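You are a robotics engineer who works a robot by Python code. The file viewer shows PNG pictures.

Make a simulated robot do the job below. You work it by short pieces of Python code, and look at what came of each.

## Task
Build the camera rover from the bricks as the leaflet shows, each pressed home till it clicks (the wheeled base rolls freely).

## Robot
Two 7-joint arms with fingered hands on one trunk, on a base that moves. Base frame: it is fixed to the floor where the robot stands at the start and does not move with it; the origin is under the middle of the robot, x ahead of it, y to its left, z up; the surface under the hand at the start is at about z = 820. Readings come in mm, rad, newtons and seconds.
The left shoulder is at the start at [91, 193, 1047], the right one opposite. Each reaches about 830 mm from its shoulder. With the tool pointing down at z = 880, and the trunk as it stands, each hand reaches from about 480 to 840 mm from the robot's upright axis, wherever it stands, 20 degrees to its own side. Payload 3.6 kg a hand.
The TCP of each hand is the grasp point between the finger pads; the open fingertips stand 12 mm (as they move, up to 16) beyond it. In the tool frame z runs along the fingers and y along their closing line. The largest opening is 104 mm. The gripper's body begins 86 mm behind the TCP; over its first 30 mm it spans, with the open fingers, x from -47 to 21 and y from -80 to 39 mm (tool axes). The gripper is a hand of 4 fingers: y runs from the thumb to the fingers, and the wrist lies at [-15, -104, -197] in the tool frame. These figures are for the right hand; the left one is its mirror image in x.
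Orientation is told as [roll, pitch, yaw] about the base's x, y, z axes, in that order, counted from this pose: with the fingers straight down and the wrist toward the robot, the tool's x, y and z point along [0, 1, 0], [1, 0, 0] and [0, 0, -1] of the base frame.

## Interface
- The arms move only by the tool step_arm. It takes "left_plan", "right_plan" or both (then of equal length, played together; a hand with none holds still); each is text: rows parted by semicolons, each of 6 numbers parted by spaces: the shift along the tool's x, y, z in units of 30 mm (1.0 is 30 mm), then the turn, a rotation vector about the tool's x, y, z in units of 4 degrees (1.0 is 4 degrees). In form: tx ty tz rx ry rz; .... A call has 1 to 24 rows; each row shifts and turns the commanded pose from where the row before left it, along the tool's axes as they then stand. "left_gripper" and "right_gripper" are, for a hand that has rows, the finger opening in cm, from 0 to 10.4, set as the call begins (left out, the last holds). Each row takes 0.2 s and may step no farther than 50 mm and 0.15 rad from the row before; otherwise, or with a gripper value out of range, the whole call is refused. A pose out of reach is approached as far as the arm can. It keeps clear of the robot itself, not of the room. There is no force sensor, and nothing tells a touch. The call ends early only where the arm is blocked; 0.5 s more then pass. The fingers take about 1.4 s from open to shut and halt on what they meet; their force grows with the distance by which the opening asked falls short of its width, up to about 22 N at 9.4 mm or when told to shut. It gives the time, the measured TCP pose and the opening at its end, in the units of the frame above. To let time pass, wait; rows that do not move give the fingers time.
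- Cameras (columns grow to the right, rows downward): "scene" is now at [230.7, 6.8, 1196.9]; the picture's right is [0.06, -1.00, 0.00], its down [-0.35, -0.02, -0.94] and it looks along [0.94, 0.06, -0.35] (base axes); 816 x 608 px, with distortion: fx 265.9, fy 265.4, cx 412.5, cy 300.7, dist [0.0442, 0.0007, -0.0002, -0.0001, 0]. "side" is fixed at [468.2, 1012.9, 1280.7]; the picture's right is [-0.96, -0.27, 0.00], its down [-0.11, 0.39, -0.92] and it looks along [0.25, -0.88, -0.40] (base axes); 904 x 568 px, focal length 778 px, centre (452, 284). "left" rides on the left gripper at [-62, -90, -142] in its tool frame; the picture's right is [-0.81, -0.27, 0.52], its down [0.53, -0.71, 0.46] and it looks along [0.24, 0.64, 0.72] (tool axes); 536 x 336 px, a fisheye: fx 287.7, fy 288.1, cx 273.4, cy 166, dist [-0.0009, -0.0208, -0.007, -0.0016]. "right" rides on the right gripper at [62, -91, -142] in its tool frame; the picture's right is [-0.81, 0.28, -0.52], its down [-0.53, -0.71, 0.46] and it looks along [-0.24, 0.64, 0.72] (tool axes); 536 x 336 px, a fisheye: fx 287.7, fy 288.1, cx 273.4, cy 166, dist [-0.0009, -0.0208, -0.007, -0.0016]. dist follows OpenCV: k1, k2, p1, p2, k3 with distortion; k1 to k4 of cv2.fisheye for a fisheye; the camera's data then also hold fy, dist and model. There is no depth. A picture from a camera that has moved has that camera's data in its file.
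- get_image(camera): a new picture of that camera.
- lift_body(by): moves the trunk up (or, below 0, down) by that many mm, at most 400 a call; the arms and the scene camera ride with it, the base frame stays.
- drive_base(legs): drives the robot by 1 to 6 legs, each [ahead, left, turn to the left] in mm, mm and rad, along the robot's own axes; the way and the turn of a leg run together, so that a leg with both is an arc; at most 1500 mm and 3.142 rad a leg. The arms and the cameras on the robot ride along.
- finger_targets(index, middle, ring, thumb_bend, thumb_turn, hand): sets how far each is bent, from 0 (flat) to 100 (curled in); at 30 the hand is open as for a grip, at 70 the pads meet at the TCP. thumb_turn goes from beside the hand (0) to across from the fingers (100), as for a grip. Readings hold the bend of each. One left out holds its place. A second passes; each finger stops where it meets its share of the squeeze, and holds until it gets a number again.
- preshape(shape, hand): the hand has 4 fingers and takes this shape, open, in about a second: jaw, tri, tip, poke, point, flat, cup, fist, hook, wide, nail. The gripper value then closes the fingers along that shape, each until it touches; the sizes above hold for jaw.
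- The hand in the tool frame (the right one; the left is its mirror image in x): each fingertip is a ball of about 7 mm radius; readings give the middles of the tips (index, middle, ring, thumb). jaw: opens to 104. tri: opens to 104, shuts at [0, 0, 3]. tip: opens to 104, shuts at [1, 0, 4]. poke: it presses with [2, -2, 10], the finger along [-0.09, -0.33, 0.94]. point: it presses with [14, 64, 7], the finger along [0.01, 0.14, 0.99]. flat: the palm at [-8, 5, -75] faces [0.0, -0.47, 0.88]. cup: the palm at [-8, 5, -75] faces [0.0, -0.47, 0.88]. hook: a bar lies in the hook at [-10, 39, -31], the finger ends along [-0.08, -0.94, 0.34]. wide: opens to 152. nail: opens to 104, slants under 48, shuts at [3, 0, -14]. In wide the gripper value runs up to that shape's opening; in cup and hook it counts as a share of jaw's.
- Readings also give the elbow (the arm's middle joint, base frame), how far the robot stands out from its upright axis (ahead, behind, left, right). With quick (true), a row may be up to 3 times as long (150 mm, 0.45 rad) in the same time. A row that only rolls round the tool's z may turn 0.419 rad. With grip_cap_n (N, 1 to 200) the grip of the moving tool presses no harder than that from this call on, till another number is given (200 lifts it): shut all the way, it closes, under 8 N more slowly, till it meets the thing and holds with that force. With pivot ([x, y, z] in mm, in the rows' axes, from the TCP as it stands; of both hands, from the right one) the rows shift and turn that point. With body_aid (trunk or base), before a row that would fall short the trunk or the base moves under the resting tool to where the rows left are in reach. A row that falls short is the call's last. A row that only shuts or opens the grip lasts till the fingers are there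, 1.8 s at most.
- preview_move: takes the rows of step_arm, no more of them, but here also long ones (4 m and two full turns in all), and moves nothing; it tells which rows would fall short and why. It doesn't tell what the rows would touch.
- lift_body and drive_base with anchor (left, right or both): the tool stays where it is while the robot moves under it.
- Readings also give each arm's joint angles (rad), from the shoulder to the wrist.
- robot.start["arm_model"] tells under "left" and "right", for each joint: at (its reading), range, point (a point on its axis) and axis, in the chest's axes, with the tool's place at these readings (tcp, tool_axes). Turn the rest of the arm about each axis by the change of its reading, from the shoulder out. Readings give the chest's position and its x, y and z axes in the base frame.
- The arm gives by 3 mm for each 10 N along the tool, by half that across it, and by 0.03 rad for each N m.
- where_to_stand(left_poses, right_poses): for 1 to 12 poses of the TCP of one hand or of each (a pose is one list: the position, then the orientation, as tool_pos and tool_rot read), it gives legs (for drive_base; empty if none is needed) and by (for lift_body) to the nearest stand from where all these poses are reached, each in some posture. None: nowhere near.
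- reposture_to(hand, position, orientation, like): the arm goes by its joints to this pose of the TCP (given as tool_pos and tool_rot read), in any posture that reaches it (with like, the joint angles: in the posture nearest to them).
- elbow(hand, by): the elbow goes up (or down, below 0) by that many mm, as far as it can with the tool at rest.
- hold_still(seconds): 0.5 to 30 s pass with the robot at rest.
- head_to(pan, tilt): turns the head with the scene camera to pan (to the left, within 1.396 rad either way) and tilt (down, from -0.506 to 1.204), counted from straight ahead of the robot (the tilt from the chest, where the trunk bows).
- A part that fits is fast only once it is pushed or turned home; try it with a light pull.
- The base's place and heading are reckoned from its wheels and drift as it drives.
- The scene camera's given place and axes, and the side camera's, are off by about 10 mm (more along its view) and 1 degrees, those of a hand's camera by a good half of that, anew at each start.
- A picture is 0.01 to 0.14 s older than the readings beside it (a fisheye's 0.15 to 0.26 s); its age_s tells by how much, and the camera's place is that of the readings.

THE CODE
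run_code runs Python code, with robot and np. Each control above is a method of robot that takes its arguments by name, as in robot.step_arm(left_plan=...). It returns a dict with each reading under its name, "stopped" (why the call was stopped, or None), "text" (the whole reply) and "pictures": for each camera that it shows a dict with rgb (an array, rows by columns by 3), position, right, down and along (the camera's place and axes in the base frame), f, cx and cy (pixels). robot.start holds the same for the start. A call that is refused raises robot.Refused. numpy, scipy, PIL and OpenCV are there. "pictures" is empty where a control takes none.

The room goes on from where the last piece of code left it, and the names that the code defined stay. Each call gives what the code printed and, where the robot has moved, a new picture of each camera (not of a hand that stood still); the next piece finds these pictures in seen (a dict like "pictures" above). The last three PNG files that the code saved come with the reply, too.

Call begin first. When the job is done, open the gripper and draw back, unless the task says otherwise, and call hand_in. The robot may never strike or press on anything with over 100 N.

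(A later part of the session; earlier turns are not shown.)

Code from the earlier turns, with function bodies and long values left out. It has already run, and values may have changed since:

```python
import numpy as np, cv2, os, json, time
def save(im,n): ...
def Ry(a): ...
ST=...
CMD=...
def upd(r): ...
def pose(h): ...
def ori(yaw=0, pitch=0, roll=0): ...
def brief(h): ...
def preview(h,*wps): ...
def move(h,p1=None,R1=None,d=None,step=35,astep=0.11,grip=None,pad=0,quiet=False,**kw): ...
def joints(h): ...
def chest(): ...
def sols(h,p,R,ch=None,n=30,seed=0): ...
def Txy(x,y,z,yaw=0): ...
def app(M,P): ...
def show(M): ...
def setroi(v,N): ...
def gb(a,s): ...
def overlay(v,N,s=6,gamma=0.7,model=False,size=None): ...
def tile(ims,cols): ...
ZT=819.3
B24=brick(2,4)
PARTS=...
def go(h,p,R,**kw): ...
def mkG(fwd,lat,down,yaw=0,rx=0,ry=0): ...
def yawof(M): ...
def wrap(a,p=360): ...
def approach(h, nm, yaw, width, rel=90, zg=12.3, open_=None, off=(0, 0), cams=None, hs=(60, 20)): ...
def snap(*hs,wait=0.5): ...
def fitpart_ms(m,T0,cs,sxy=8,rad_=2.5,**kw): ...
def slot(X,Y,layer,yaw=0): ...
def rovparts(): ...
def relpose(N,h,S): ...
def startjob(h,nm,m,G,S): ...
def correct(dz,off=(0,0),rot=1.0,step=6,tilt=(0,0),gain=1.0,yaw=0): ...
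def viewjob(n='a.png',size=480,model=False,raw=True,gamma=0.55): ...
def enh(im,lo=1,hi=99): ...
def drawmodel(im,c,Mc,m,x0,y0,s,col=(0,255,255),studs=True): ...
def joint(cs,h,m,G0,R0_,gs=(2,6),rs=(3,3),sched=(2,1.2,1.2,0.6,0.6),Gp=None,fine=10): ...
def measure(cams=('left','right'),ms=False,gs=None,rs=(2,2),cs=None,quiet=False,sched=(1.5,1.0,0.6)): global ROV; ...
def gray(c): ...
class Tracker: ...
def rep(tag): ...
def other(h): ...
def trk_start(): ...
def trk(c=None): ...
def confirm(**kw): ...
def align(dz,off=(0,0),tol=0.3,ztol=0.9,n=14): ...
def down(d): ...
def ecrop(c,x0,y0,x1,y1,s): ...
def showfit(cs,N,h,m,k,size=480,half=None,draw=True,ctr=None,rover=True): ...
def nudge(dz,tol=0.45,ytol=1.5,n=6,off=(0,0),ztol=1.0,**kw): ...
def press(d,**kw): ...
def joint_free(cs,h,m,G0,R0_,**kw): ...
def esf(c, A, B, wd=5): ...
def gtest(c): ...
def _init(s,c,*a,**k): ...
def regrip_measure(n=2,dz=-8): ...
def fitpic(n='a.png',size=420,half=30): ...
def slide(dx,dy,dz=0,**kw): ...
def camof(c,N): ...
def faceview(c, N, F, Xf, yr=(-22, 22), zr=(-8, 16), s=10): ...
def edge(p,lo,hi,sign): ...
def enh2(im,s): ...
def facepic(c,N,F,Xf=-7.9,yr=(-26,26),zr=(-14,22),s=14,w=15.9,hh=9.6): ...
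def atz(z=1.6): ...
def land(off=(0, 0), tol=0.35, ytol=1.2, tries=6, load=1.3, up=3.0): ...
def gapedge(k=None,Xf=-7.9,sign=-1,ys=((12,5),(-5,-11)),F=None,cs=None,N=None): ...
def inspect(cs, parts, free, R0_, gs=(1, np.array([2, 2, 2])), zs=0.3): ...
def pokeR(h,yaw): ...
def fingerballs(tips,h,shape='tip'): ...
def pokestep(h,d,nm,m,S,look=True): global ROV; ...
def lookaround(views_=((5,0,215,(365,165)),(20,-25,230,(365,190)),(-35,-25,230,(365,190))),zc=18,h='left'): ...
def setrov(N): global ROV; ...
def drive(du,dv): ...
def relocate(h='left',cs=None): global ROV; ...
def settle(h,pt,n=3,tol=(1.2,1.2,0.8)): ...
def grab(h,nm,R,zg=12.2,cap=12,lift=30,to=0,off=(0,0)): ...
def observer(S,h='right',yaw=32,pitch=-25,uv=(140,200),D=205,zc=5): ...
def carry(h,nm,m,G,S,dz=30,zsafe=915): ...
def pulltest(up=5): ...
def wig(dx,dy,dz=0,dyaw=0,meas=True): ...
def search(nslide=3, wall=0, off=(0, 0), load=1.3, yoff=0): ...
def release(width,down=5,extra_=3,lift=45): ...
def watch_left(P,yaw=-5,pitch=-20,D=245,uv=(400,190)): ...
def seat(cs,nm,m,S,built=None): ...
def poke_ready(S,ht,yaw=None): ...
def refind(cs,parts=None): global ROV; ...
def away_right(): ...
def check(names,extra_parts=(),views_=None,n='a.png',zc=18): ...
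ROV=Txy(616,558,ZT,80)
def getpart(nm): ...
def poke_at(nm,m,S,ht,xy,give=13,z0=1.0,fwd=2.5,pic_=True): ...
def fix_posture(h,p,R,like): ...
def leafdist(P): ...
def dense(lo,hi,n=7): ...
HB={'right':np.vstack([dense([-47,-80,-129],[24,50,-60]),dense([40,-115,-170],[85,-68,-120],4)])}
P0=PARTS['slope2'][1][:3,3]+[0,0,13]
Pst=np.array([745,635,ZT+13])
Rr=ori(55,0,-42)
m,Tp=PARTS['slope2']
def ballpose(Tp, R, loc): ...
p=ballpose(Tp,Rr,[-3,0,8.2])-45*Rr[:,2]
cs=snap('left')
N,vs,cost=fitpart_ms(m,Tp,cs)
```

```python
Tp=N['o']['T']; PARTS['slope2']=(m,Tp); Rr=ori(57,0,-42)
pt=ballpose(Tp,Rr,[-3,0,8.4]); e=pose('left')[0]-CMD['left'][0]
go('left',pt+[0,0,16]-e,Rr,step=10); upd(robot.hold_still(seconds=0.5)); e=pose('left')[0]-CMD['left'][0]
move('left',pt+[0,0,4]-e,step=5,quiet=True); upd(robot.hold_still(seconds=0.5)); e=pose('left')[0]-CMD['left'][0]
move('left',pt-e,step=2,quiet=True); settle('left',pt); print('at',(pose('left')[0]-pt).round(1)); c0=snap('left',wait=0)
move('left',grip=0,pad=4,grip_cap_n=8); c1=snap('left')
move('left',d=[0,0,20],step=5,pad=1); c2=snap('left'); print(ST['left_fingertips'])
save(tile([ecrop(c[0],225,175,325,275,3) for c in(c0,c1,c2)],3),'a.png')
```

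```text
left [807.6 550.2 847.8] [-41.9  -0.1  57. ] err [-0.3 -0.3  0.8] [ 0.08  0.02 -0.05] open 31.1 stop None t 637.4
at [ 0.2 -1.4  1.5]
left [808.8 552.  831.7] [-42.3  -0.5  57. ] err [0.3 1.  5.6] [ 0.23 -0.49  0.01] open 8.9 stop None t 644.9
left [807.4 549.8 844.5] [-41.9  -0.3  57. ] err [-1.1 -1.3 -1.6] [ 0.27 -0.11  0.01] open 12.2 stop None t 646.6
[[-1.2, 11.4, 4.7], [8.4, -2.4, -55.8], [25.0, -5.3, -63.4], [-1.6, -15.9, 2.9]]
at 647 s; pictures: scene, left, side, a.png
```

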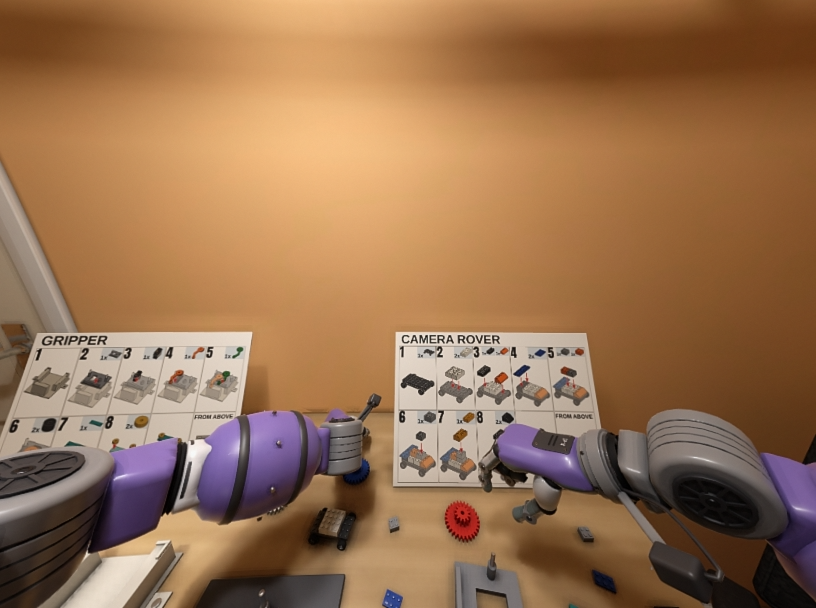

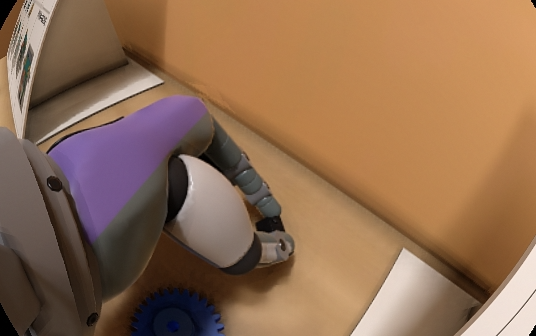

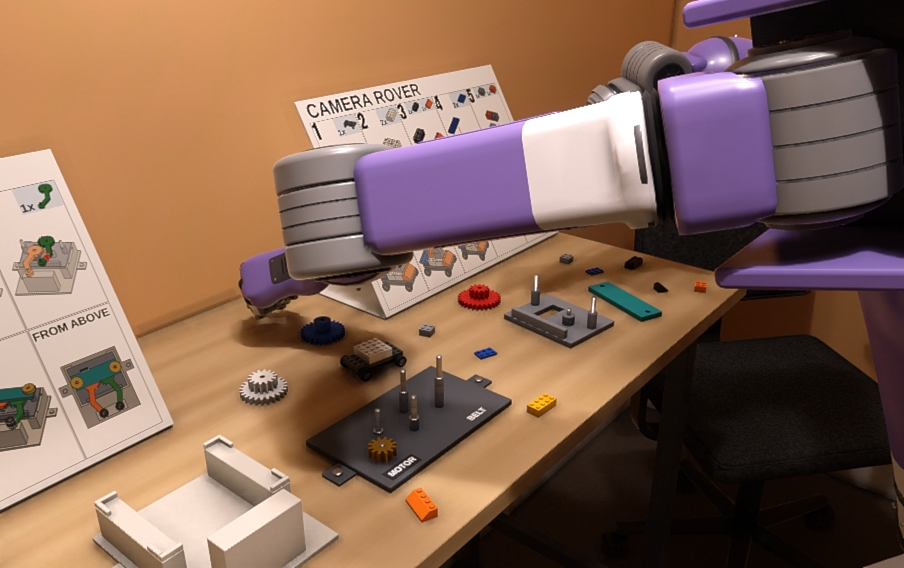

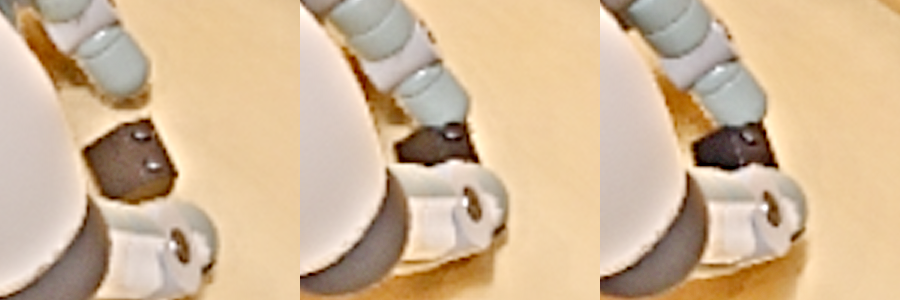

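```python
move('left',d=[0,0,25],step=8,quiet=True)
R2=ori(2,0,-42)
go('left',[770,600,880],ori(35,0,-42),step=20,astep=0.08); go('left',[752,630,870],R2,step=20,astep=0.08)
B=np.array([752,630,832])+HB['left']@R2.T; print(B[B[:,2]<865].round())
cs=snap('left')
```

```text
left [767.8 599.1 880.5] [-42.1  -0.2  35.1] err [-2.2 -0.9  0.5] [ 0.01 -0.21  0.12] open 11.2 stop None t 649.9
left [751.9 629.5 870.5] [-42.1  -0.1   1.8] err [-0.1 -0.5  0.5] [-0.11 -0.06 -0.22] open 10.3 stop None t 651.8
[[669. 718. 862.]
 [669. 710. 854.]
 [669. 702. 845.]
 [691. 718. 862.]
 [691. 711. 854.]
 [691. 703. 845.]
 [712. 719. 862.]
 [712. 711. 854.]
 [713. 704. 845.]
 [734. 720. 862.]
 [734. 712. 854.]
 [734. 705. 845.]
 [756. 721. 862.]
 [756. 713. 854.]
 [756. 705. 845.]
 [777. 721. 862.]
 [777. 714. 854.]
 [778. 706. 845.]
 [799. 722. 862.]
 [799. 714. 854.]
 [799. 707. 845.]
 [669. 701. 862.]
 [670. 693. 853.]
 [691. 702. 862.]
 [691. 694. 853.]
 [713. 703. 862.]
 [713. 695. 853.]
 [734. 703. 862.]
 [735. 696. 853.]
 [756. 704. 862.]
 [756. 696. 853.]
 [778. 705. 862.]
 [778. 697. 853.]
 [799. 706. 862.]
 [800. 698. 853.]
 [670. 685. 861.]
 [692. 685. 861.]
 [713. 686. 861.]
 [735. 687. 861.]
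 [757. 688. 861.]
 [778. 688. 861.]
 [800. 689. 861.]]
at 652 s; pictures: scene, left, side
```

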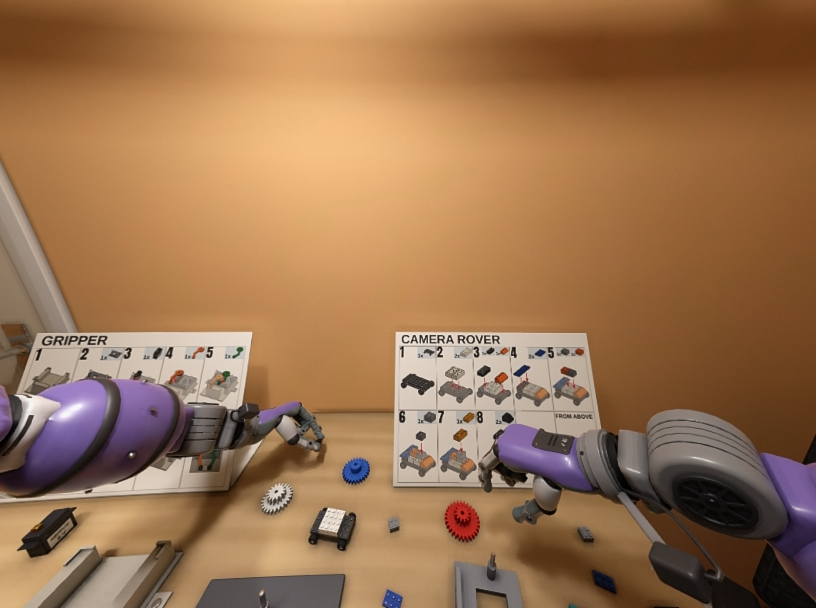

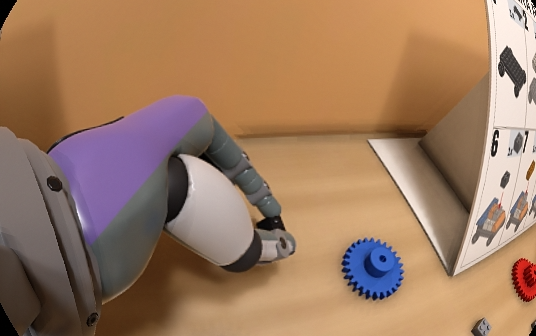

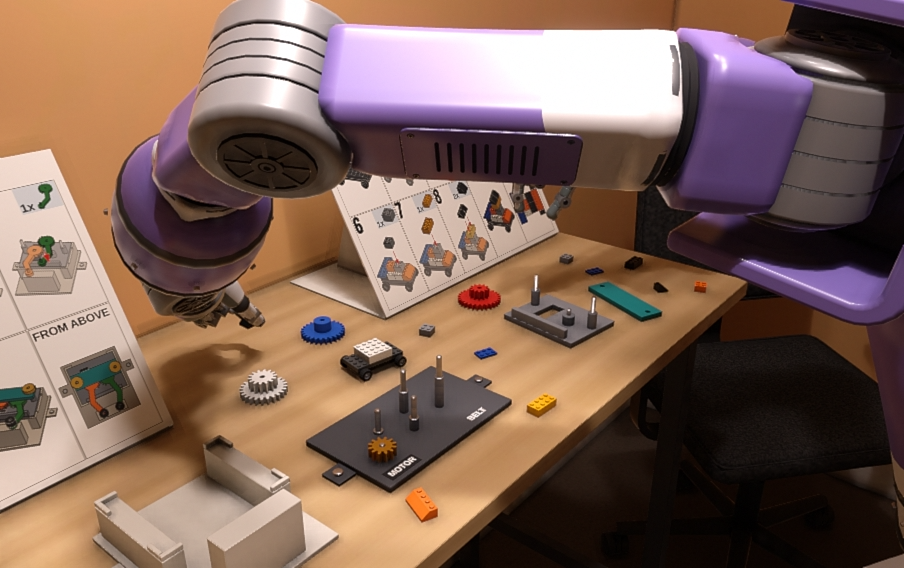

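```python
e=pose('left')[0]-CMD['left'][0]
move('left',[752,630,838],step=8,quiet=True); upd(robot.hold_still(seconds=0.5)); brief('left')
move('left',d=[0,0,831.8-pose('left')[0][2]],step=2,quiet=True); c0=snap('left'); brief('left')
move('left',grip=30,pad=3,quiet=True); c1=snap('left')
move('left',d=[0,0,40],step=6,quiet=True); c2=snap('left')
N,vs,cost=fitpart_ms(m,Txy(752,632,ZT,97),c2); print(show(N['o']['T']),cost)
save(tile([ecrop(c[0],225,175,325,275,3) for c in(c0,c1)]+[overlay(v,N,size=300) for v in vs],3),'a.png')
```

```text
left [751.2 630.1 838.9] [-42.1  -0.1   1.9] err [-0.8  0.1  0.9] [-0.11 -0.06 -0.11] open 10.3 stop None t 654.0
left [751.3 629.2 831.8] [-42.1  -0.1   1.9] err [-0.7 -0.8  0.9] [-0.11 -0.06 -0.11] open 10.3 stop None t 655.4
  (only one start found the best fit) [np.float64(0.0), np.float64(0.0), np.float64(0.13), np.float64(0.27), np.float64(0.27), np.float64(0.7), np.float64(0.84), np.float64(1.11)]
[750.75 634.17 819.3    0.     0.    97.  ] 0.0
at 660 s; pictures: scene, left, side, a.png
```

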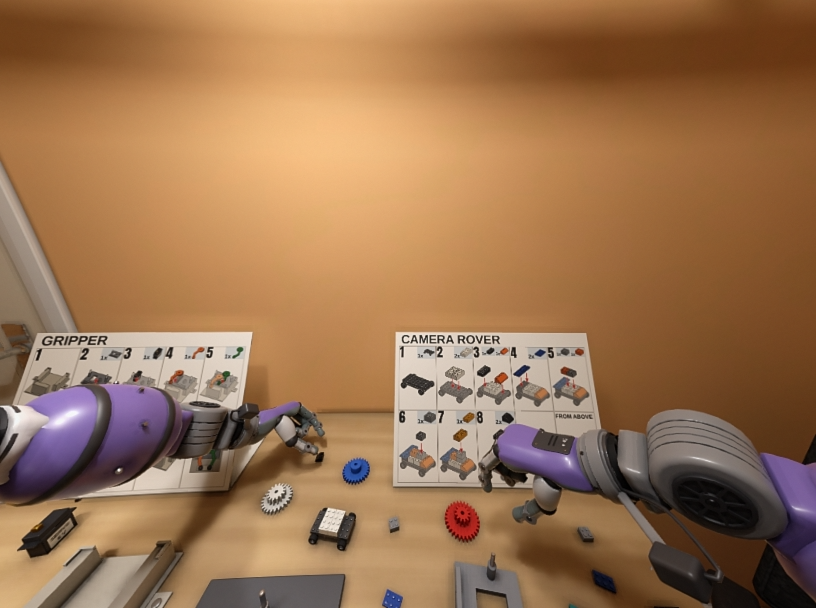

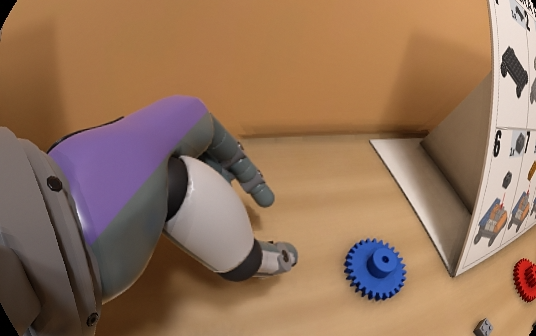

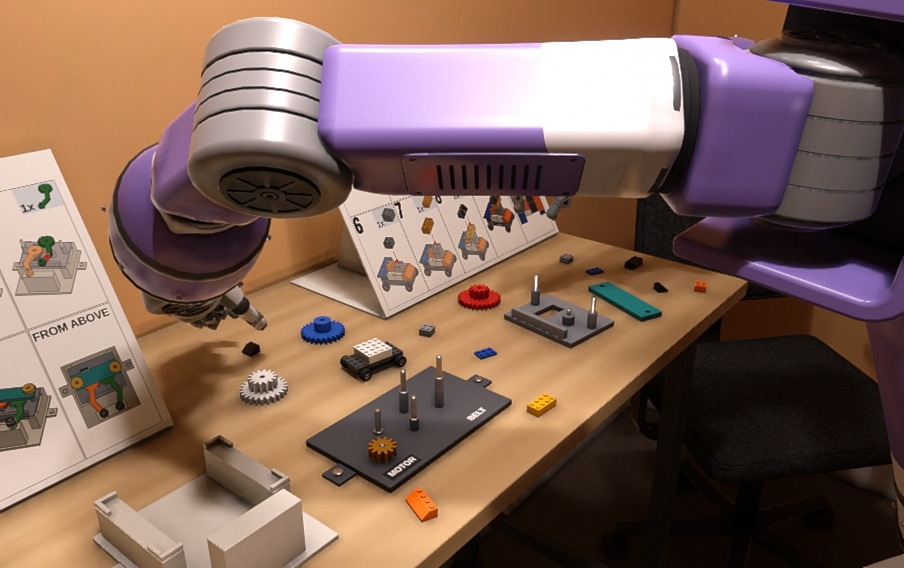

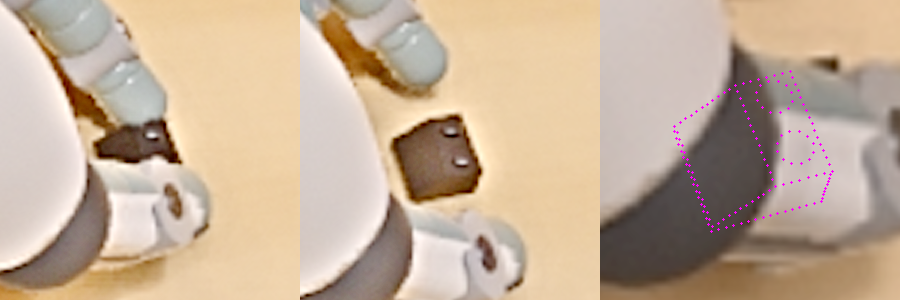

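```python
N,vs,cost=fitpart_ms(m,Txy(752,632,ZT,97),c1); print(show(N['o']['T']),cost); PARTS['slope2']=(m,N['o']['T'].copy())
go('left',[700,640,930],ori(0,-10,-15),quiet=True); upd(robot.preshape(shape='fist',hand='left'))
go('left',[650,645,940],ori(-5,-20),quiet=True)
cs=snap('left'); refind(cs)
drive(-65,0)
watch_left(ROV[:3,3]+[0,0,15]); relocate(); joints('left'); joints('right'); print(chest()[0], wrap(100,90), wrap(50,90))
for k in PARTS: print(k,show(PARTS[k][1]))
```

```text
[752.51 629.49 819.3   -0.    -0.    93.15] 0.5285624861717224
rover [614.86 558.32  80.03] [0.98, 0.98, 0.98, 1.74, 1.75]
drive None [210.1, 379.9, -0.415]
shift [-0.3 -0.1  0. ] yaw 0.06 cost 0.87
left [ 2.164  1.101 -2.138  2.143  0.192 -0.876  1.66 ] elbow [ 271.  889. 1176.]
right [ 1.265  1.141 -0.845  2.215  1.248 -0.834  0.089] elbow [ 227.  -38. 1081.]
[  88.273  430.354 1182.8  ] 10.0 -40.0
yellow [416.31 508.8  819.3    0.     0.    -3.2 ]
white1 [449.18 437.15 819.3    0.    -0.   -95.49]
blue1 [534.01 453.2  819.3    0.     0.   -19.  ]
grey1 [623.11 458.4  819.3    0.     0.    17.  ]
black24 [530.14  88.62 819.29   0.     0.     2.83]
blue2 [562.17 149.19 819.29  -0.    -0.   -20.76]
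grey2 [617.72 140.5  819.28  -0.    -0.     2.12]
orange22 [414.96 108.78 819.3   -0.    -0.    21.45]
slope1 [ 457.22  145.6   819.3    -0.      0.   -126.69]
slope2 [752.18 629.35 819.3   -0.    -0.    93.15]
white2 [815.81 678.99 819.3   -0.    -0.   109.81]
oslope [ 407.56  704.68  819.29   -0.     -0.   -110.98]
at 668 s; pictures: scene, right, left, side
```

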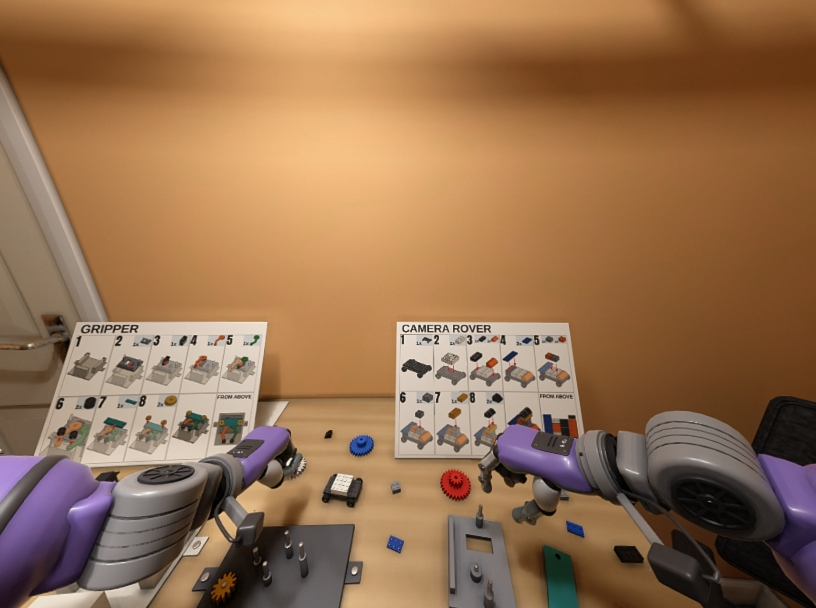

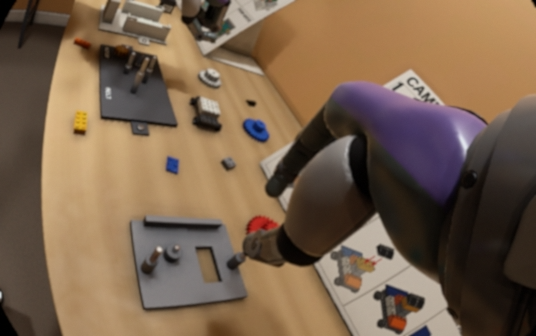

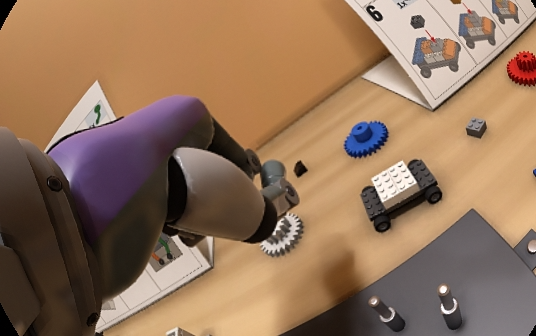

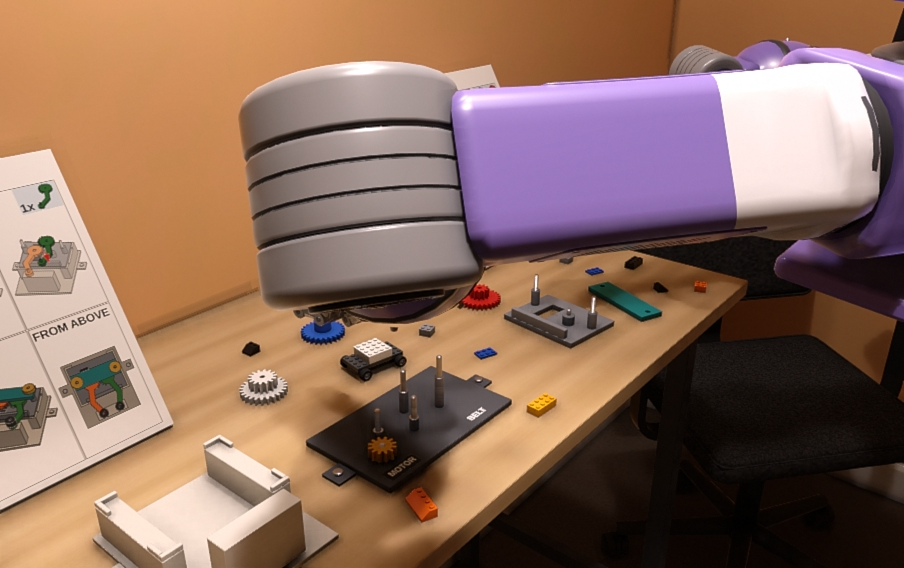

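```python
del PARTS['white1'],PARTS['white2']
go('right',[530,130,930],ori(15,-5),grip=28)
ims,(p,R)=approach('right','black24',3,16)
save(tile(ims,2),'a.png'); joints('right')
print(preview('right',([530,89,930],R),([470,430,930],ori(75)),([470,430,832],ori(75))))
```

```text
right [531.7 130.8 929.9] [ 0. -5. 15.] err [ 1.7  0.8 -0.1] [-0.    0.01  0.01] open 27.2 stop None t 670.0
  seen [529.13  85.74 819.28   0.    -0.     2.66] cost 0.28 err [ 1.3 -0.   0.5]
  seen [528.07  85.85 819.28   0.    -0.     1.6 ] cost 0.31 err [-0.6 -0.1  0.3]
right [ 1.025  1.332 -0.826  1.957  0.885 -0.866  0.686] elbow [ 173.  -60. 1104.]
every row is in reach
right fingertips at the last pose, as now bent (base frame): [[615.0, 224.0, 828.0], [607.0, 198.0, 879.0], [618.0, 186.0, 887.0], [589.0, 190.0, 829.0]]
at 673 s; pictures: scene, right, side, a.png
```

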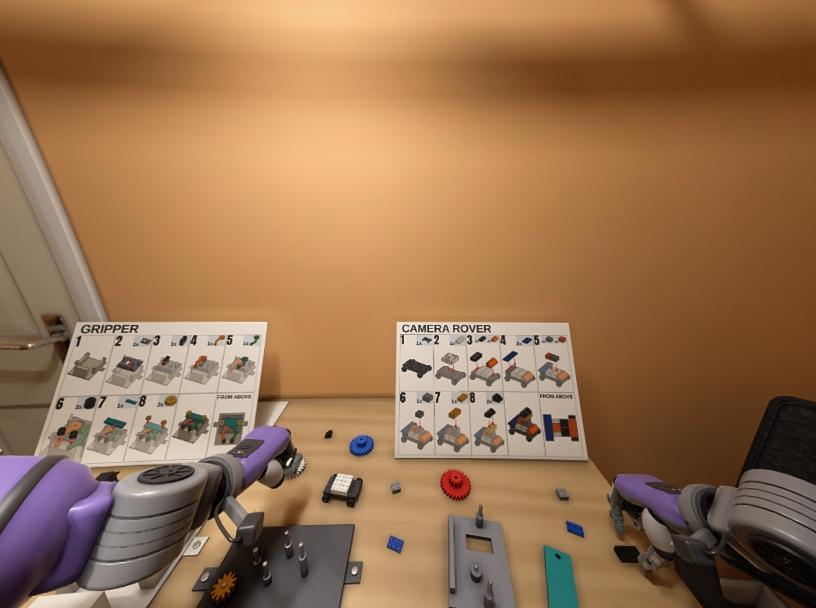

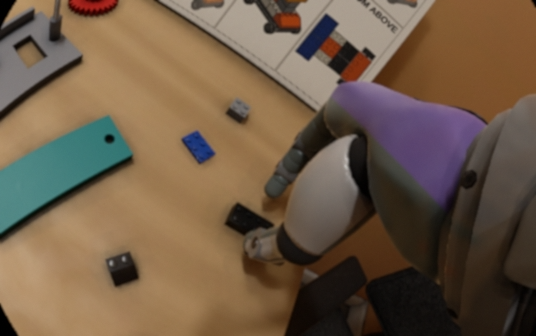

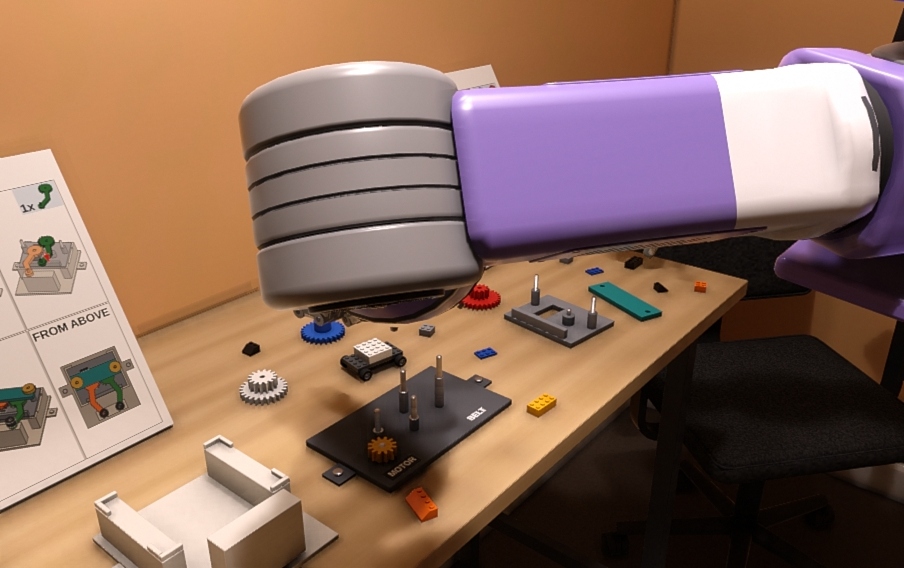

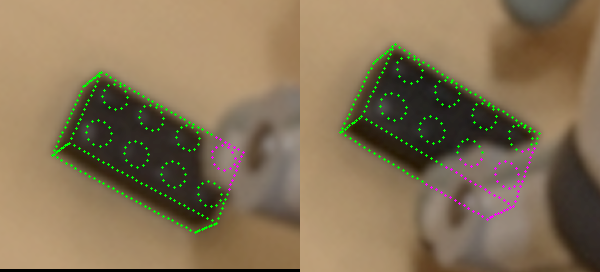

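```python
ims=grab('right','black24',R,zg=12.4,cap=10)
def setdown(h,nm,dest,yaw,width,dyaw,zsafe=925,zg=12.4):
    # dyaw: the part's yaw minus the hand's
    m=PARTS[nm][0]; R=ori(yaw); p=CMD[h][0].copy(); p[2]=zsafe
    go(h,p,CMD[h][1],step=20,quiet=True); go(h,[dest[0],dest[1],zsafe],R,step=30,astep=0.09,quiet=True)
    go(h,[dest[0],dest[1],ZT+zg+7],R,step=15,quiet=True); upd(robot.hold_still(seconds=0.5))
    move(h,d=[0,0,ZT+zg-0.3-pose(h)[0][2]],step=2,quiet=True); upd(robot.hold_still(seconds=0.5))
    d=ZT+zg+0.2-pose(h)[0][2]
    if d<-0.5: move(h,d=[0,0,d],step=2,quiet=True)
    c0=snap(h); brief(h)
    move(h,grip=width+13,pad=3,quiet=True); move(h,d=[0,0,15],step=5,quiet=True); c1=snap(h)
    N,vs,cost=fitpart_ms(m,Txy(dest[0],dest[1],ZT,yaw+dyaw),c1); print('staged',show(N['o']['T']),round(cost,2)); PARTS[nm]=(m,N['o']['T'].copy())
    move(h,d=[0,0,zsafe-CMD[h][0][2]],step=20,quiet=True)
    x0=225 if h=='left' else 215
    return [ecrop(c0[0],x0,175,x0+100,275,3)]+[overlay(v,N,size=300) for v in vs]
if ST['right_opening']>8:
    ims+=setdown('right','black24',(465,445),75,16,0)
save(tile(ims,3),'a.png')
```

```text
at [ 1.2 -0.1  0.5]
right [529.9  87.5 861.4] [0.2 0.3 1.9] err [ 0.5  0.7 -0.9] [0.22 0.29 0.29] open 11.1 stop None t 680.5
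[1.1, 12.3, 4.7] [0.2, -12.4, 1.8]
right [464.6 446.2 833. ] [ 0.1 -0.1 74.9] err [-0.4  1.2  2. ] [ 0.14  0.08 -0.11] open 10.1 stop None t 690.9
staged [463.68 449.08 819.29  -0.     0.    75.45] 0.35
at 696 s; pictures: scene, right, side, a.png
```

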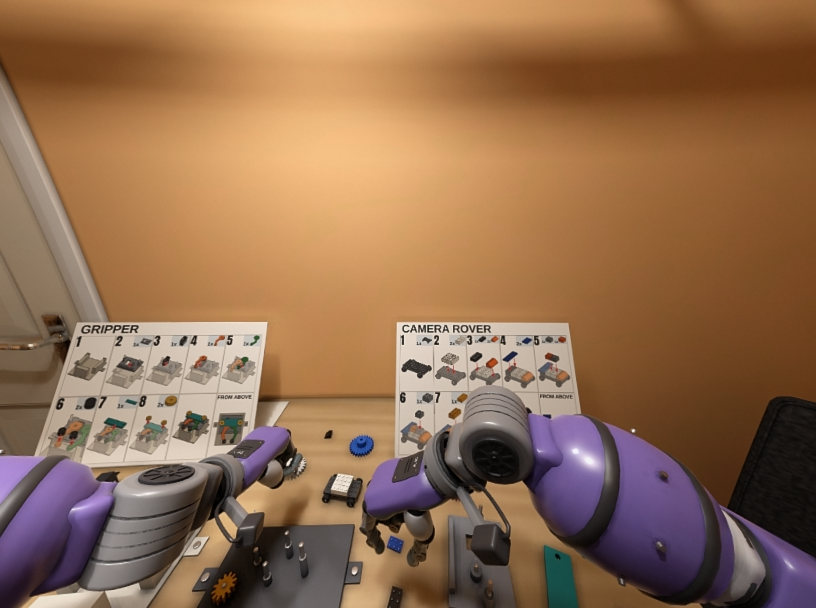

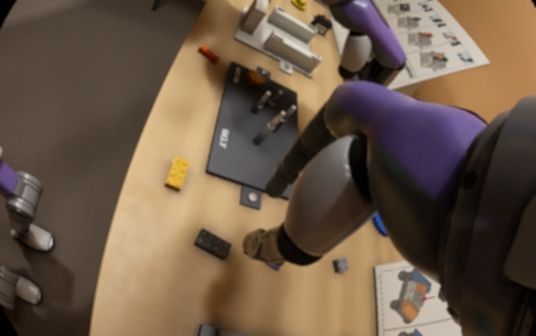

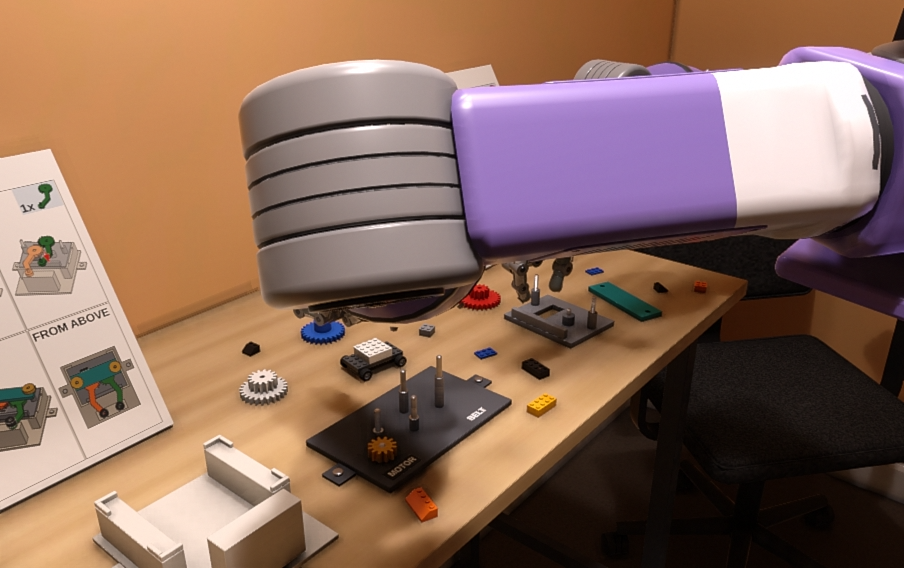

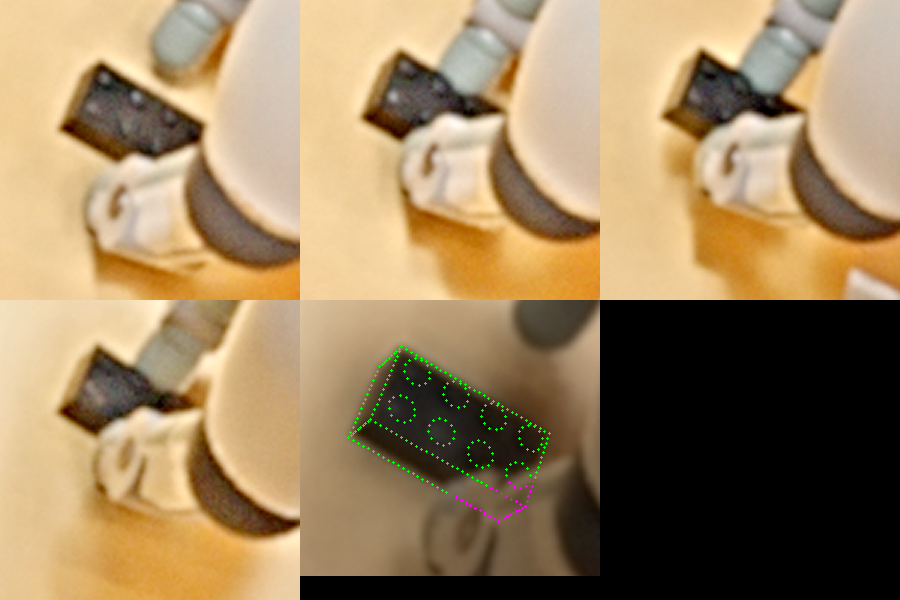

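```python
def park_right():
    go('right',[550,270,950],ori(45,-15),quiet=True)
def left_tip():
    if ST['left_shape']!='tip':
        p=CMD['left'][0].copy()
        if p[2]<935: go('left',[p[0],p[1],940],CMD['left'][1],quiet=True,step=15)
        upd(robot.preshape(shape='tip',hand='left'))
park_right(); left_tip()
go('left',[520,500,935],ori(-15,-5),grip=44,quiet=True)
ims,(p,R)=approach('left','black24',-15,32)
ims+=grab('left','black24',R,zg=12.4,cap=12)
save(tile(ims,3),'a.png'); joints('left')
```

```text
seen [462.73 447.34 819.29  -0.     0.    75.21] cost 0.22 err [ 1.  -0.7 -0.6]
  (only one start found the best fit) [np.float64(0.24), np.float64(0.24), np.float64(0.24), np.float64(0.24), np.float64(0.24), np.float64(0.24), np.float64(0.24), np.float64(0.24)]
  seen [460.57 445.47 819.29  -0.    -0.    87.18] cost 0.24 err [-2.1  0.2 -2.6]
at [-0.4 -0.6  0.1]
left [462.7 445.2 860.8] [ 0.1  0.1 -2.9] err [ 0.3  0.2 -1.9] [ 0.06  0.11 -0.11] open 30.5 stop None t 713.4
[-1.8, 20.3, 3.9] [-0.8, -21.4, 1.6]
left [ 2.049  0.447 -2.007  2.22   0.656 -1.415  1.936] elbow [ 400.  733. 1162.]
at 714 s; pictures: scene, right, left, side, a.png
```

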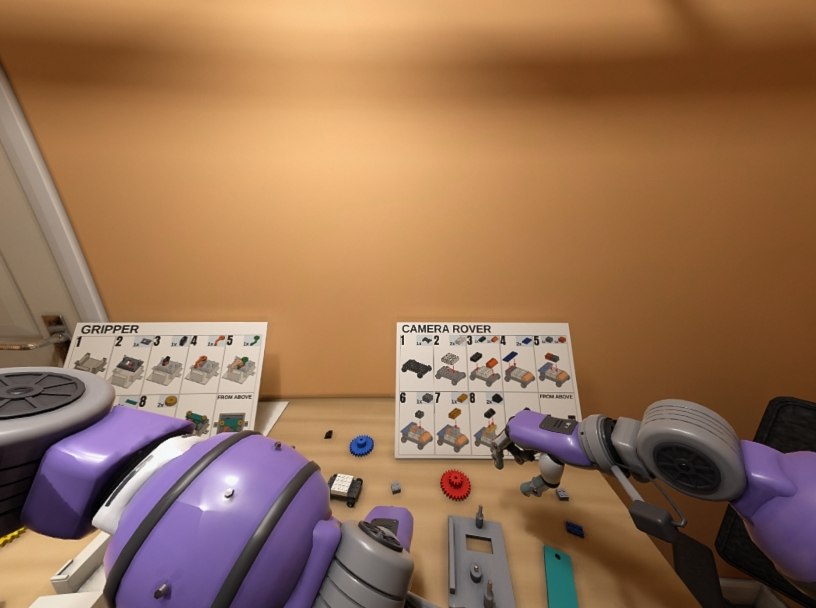

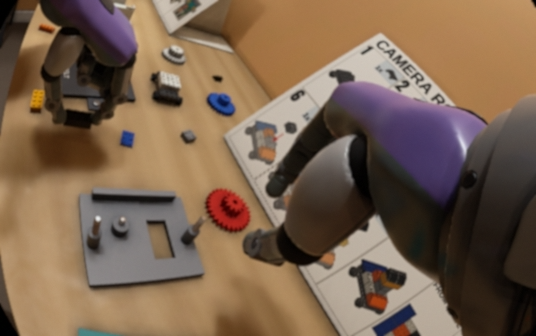

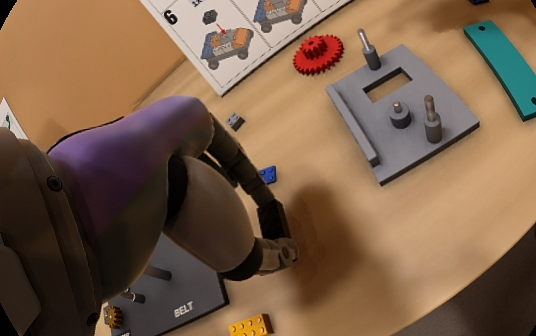

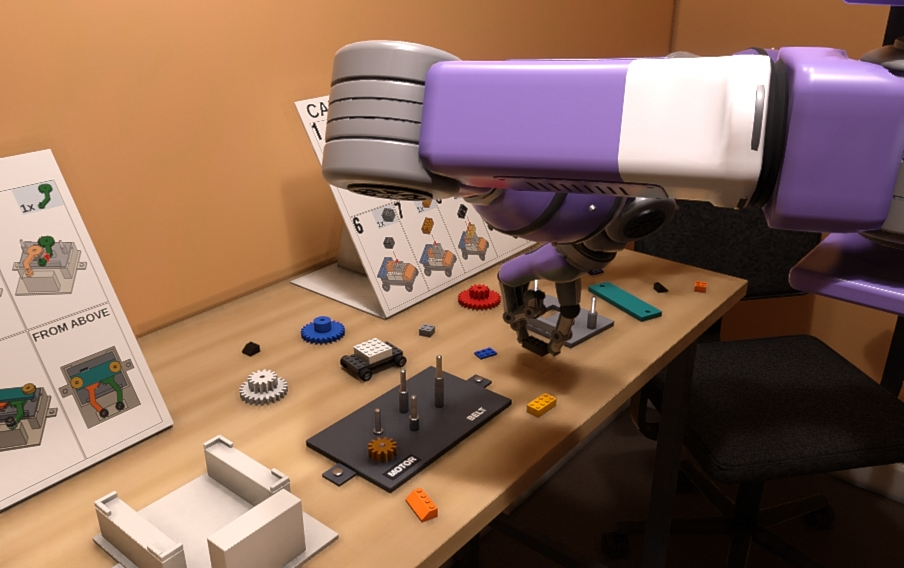

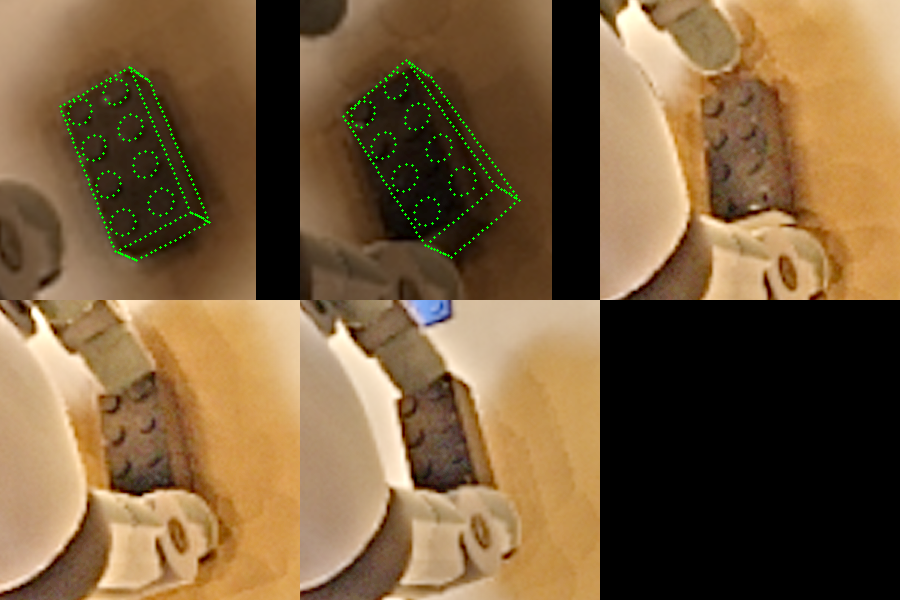

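```python
_setroi0=globals().get('_setroi0',setroi)
GAIN={'on':True}
def setroi(v,N):
    _setroi0(v,N)
    if v.roi and GAIN['on']:
        if 'gain' not in v.c:
            L=v.c['rgb'].astype(np.float32).mean(-1); v.c['gain']=np.clip((120/(gb(L,7)+6))**0.85,1,5)
        x0,y0,x1,y1=v.roi; v.I=v.I*v.c['gain'][y0:y1,x0:x1,None]
h='left'; m=B24
move(h,d=[0,0,-24],step=6,quiet=True); upd(robot.hold_still(seconds=0.5)); move(h,d=[0,0,ZT+12.3-pose(h)[0][2]],step=2,quiet=True); upd(robot.hold_still(seconds=0.5)); brief(h)
move(h,grip=45,pad=3,quiet=True); move(h,d=[0,0,20],step=5,quiet=True)
c1=snap('left','right'); move(h,d=[0,0,35],R1=ori(-15),step=12,quiet=True); c2=snap('left','right')
ims=[]
for cs in(c1[:1],c2[:1],c2):
  for g in(False,True):
    GAIN['on']=g; N,vs,cost=fitpart_ms(m,Txy(462.7,447,ZT,76),cs); print(g,show(N['o']['T']),round(cost,2)); ims.append(overlay(vs[0],N,size=300,gamma=0.45))
save(tile(ims,3),'a.png')
```

```text
left [462.7 445.7 831.8] [ 0.1  0.1 -2.9] err [ 0.3  0.6 -0.2] [ 0.06  0.11 -0.11] open 29.1 stop None t 717.2
False [463.39 446.39 819.3    0.     0.    81.28] 0.17
True [463.47 446.38 819.3    0.     0.    81.46] 0.9
False [463.62 447.3  819.3    0.     0.    81.61] 0.19
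True [463.79 447.33 819.3    0.    -0.    81.5 ] 0.76
False [463.89 447.18 819.3    0.     0.    81.57] 0.15
True [463.99 447.36 819.3    0.     0.    81.43] 0.6
at 723 s; pictures: scene, left, side, a.png
```

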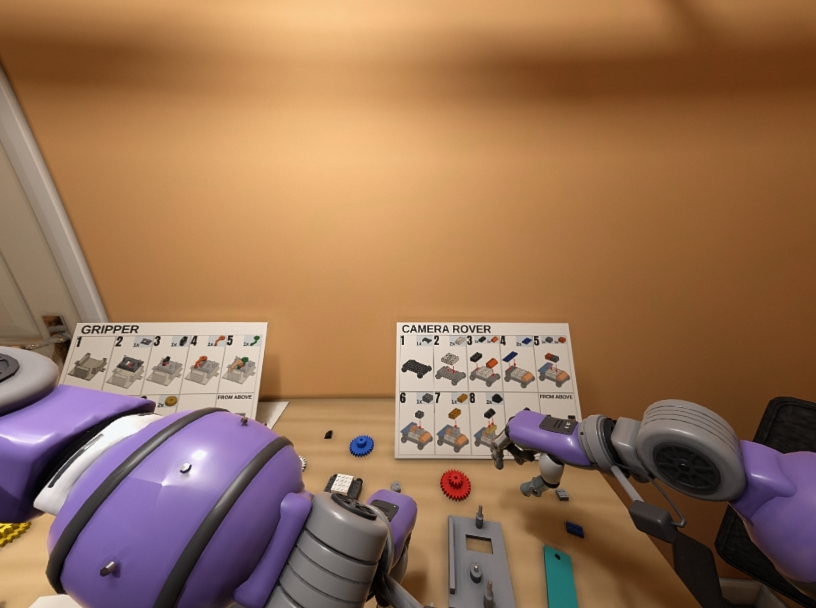

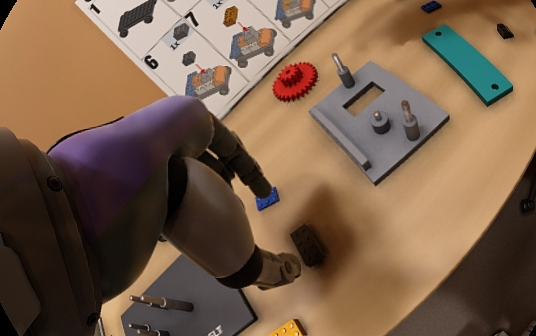

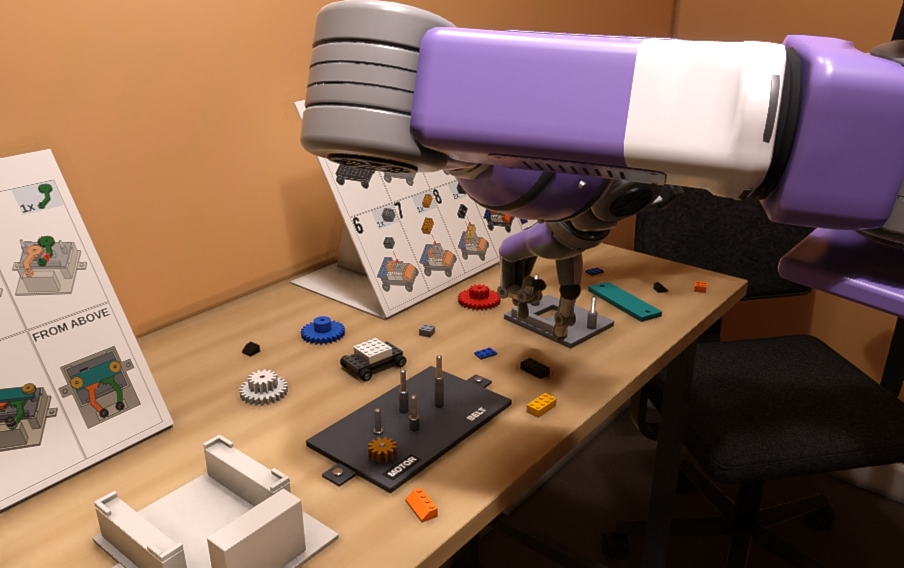

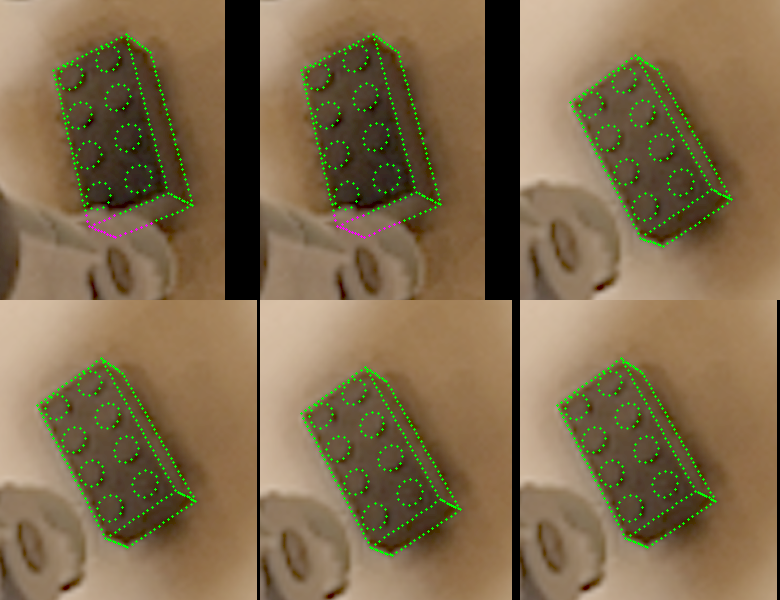

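```python
PARTS['black24']=(B24,Txy(463.7,447.0,ZT,81.5)); R=ori(-8.5)
go('left',[463.7,447,852],R,step=12,quiet=True); upd(robot.hold_still(seconds=0.5))
ims=grab('left','black24',R,zg=12.4,cap=12)
S=slot(-24,0,0); carry('left','black24',B24,mkG(1,0,12.6,90),S,dz=32)
observer(S,yaw=36)
regrip_measure(3,-6); fitpic(); save(tile(ims,3),'b.png')
```

```text
at [0.2 0.2 0.1]
left [462.8 447.7 859.5] [ 0.1 -0.1 -8.3] err [-0.9  0.1 -1.5] [ 0.11 -0.07  0.25] open 27.0 stop None t 732.7
[-0.1, 19.0, 4.0] [-0.1, -21.8, 3.3]
left [ 2.149  0.677 -2.004  1.817  0.871 -0.906  1.307] elbow [ 366.  796. 1182.]
observer [652. 467. 891.] leaf clear 28 zmin 879
rel [-0.52  3.53 32.71  0.71  2.1  -0.52] G [ -0.69   0.36 -12.49   0.78   2.19  89.62] rov [616.59 559.48  80.25] e [0.1 0.7 0.6] cost [1.06, 0.97]
rel [ 0.15  2.91 25.22  2.09 -0.02 -1.1 ] G [ -0.25   0.88 -13.17   2.14   0.12  88.86] rov [615.6  558.56  80.03] e [-0.7 -0.1 -0.3] cost [0.86, 0.93]
rel [ 0.5   2.93 18.97  2.25 -0.25 -1.14] G [ -0.07   0.98 -13.34   2.3   -0.1   88.87] rov [616.09 558.82  80.1 ] e [-0.4  0.5 -0.3] cost [0.88, 0.83]
Gref [ -0.34   0.74 -13.     1.74   0.74  89.12]
at 745 s; pictures: scene, right, left, side, a.png, b.png
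```

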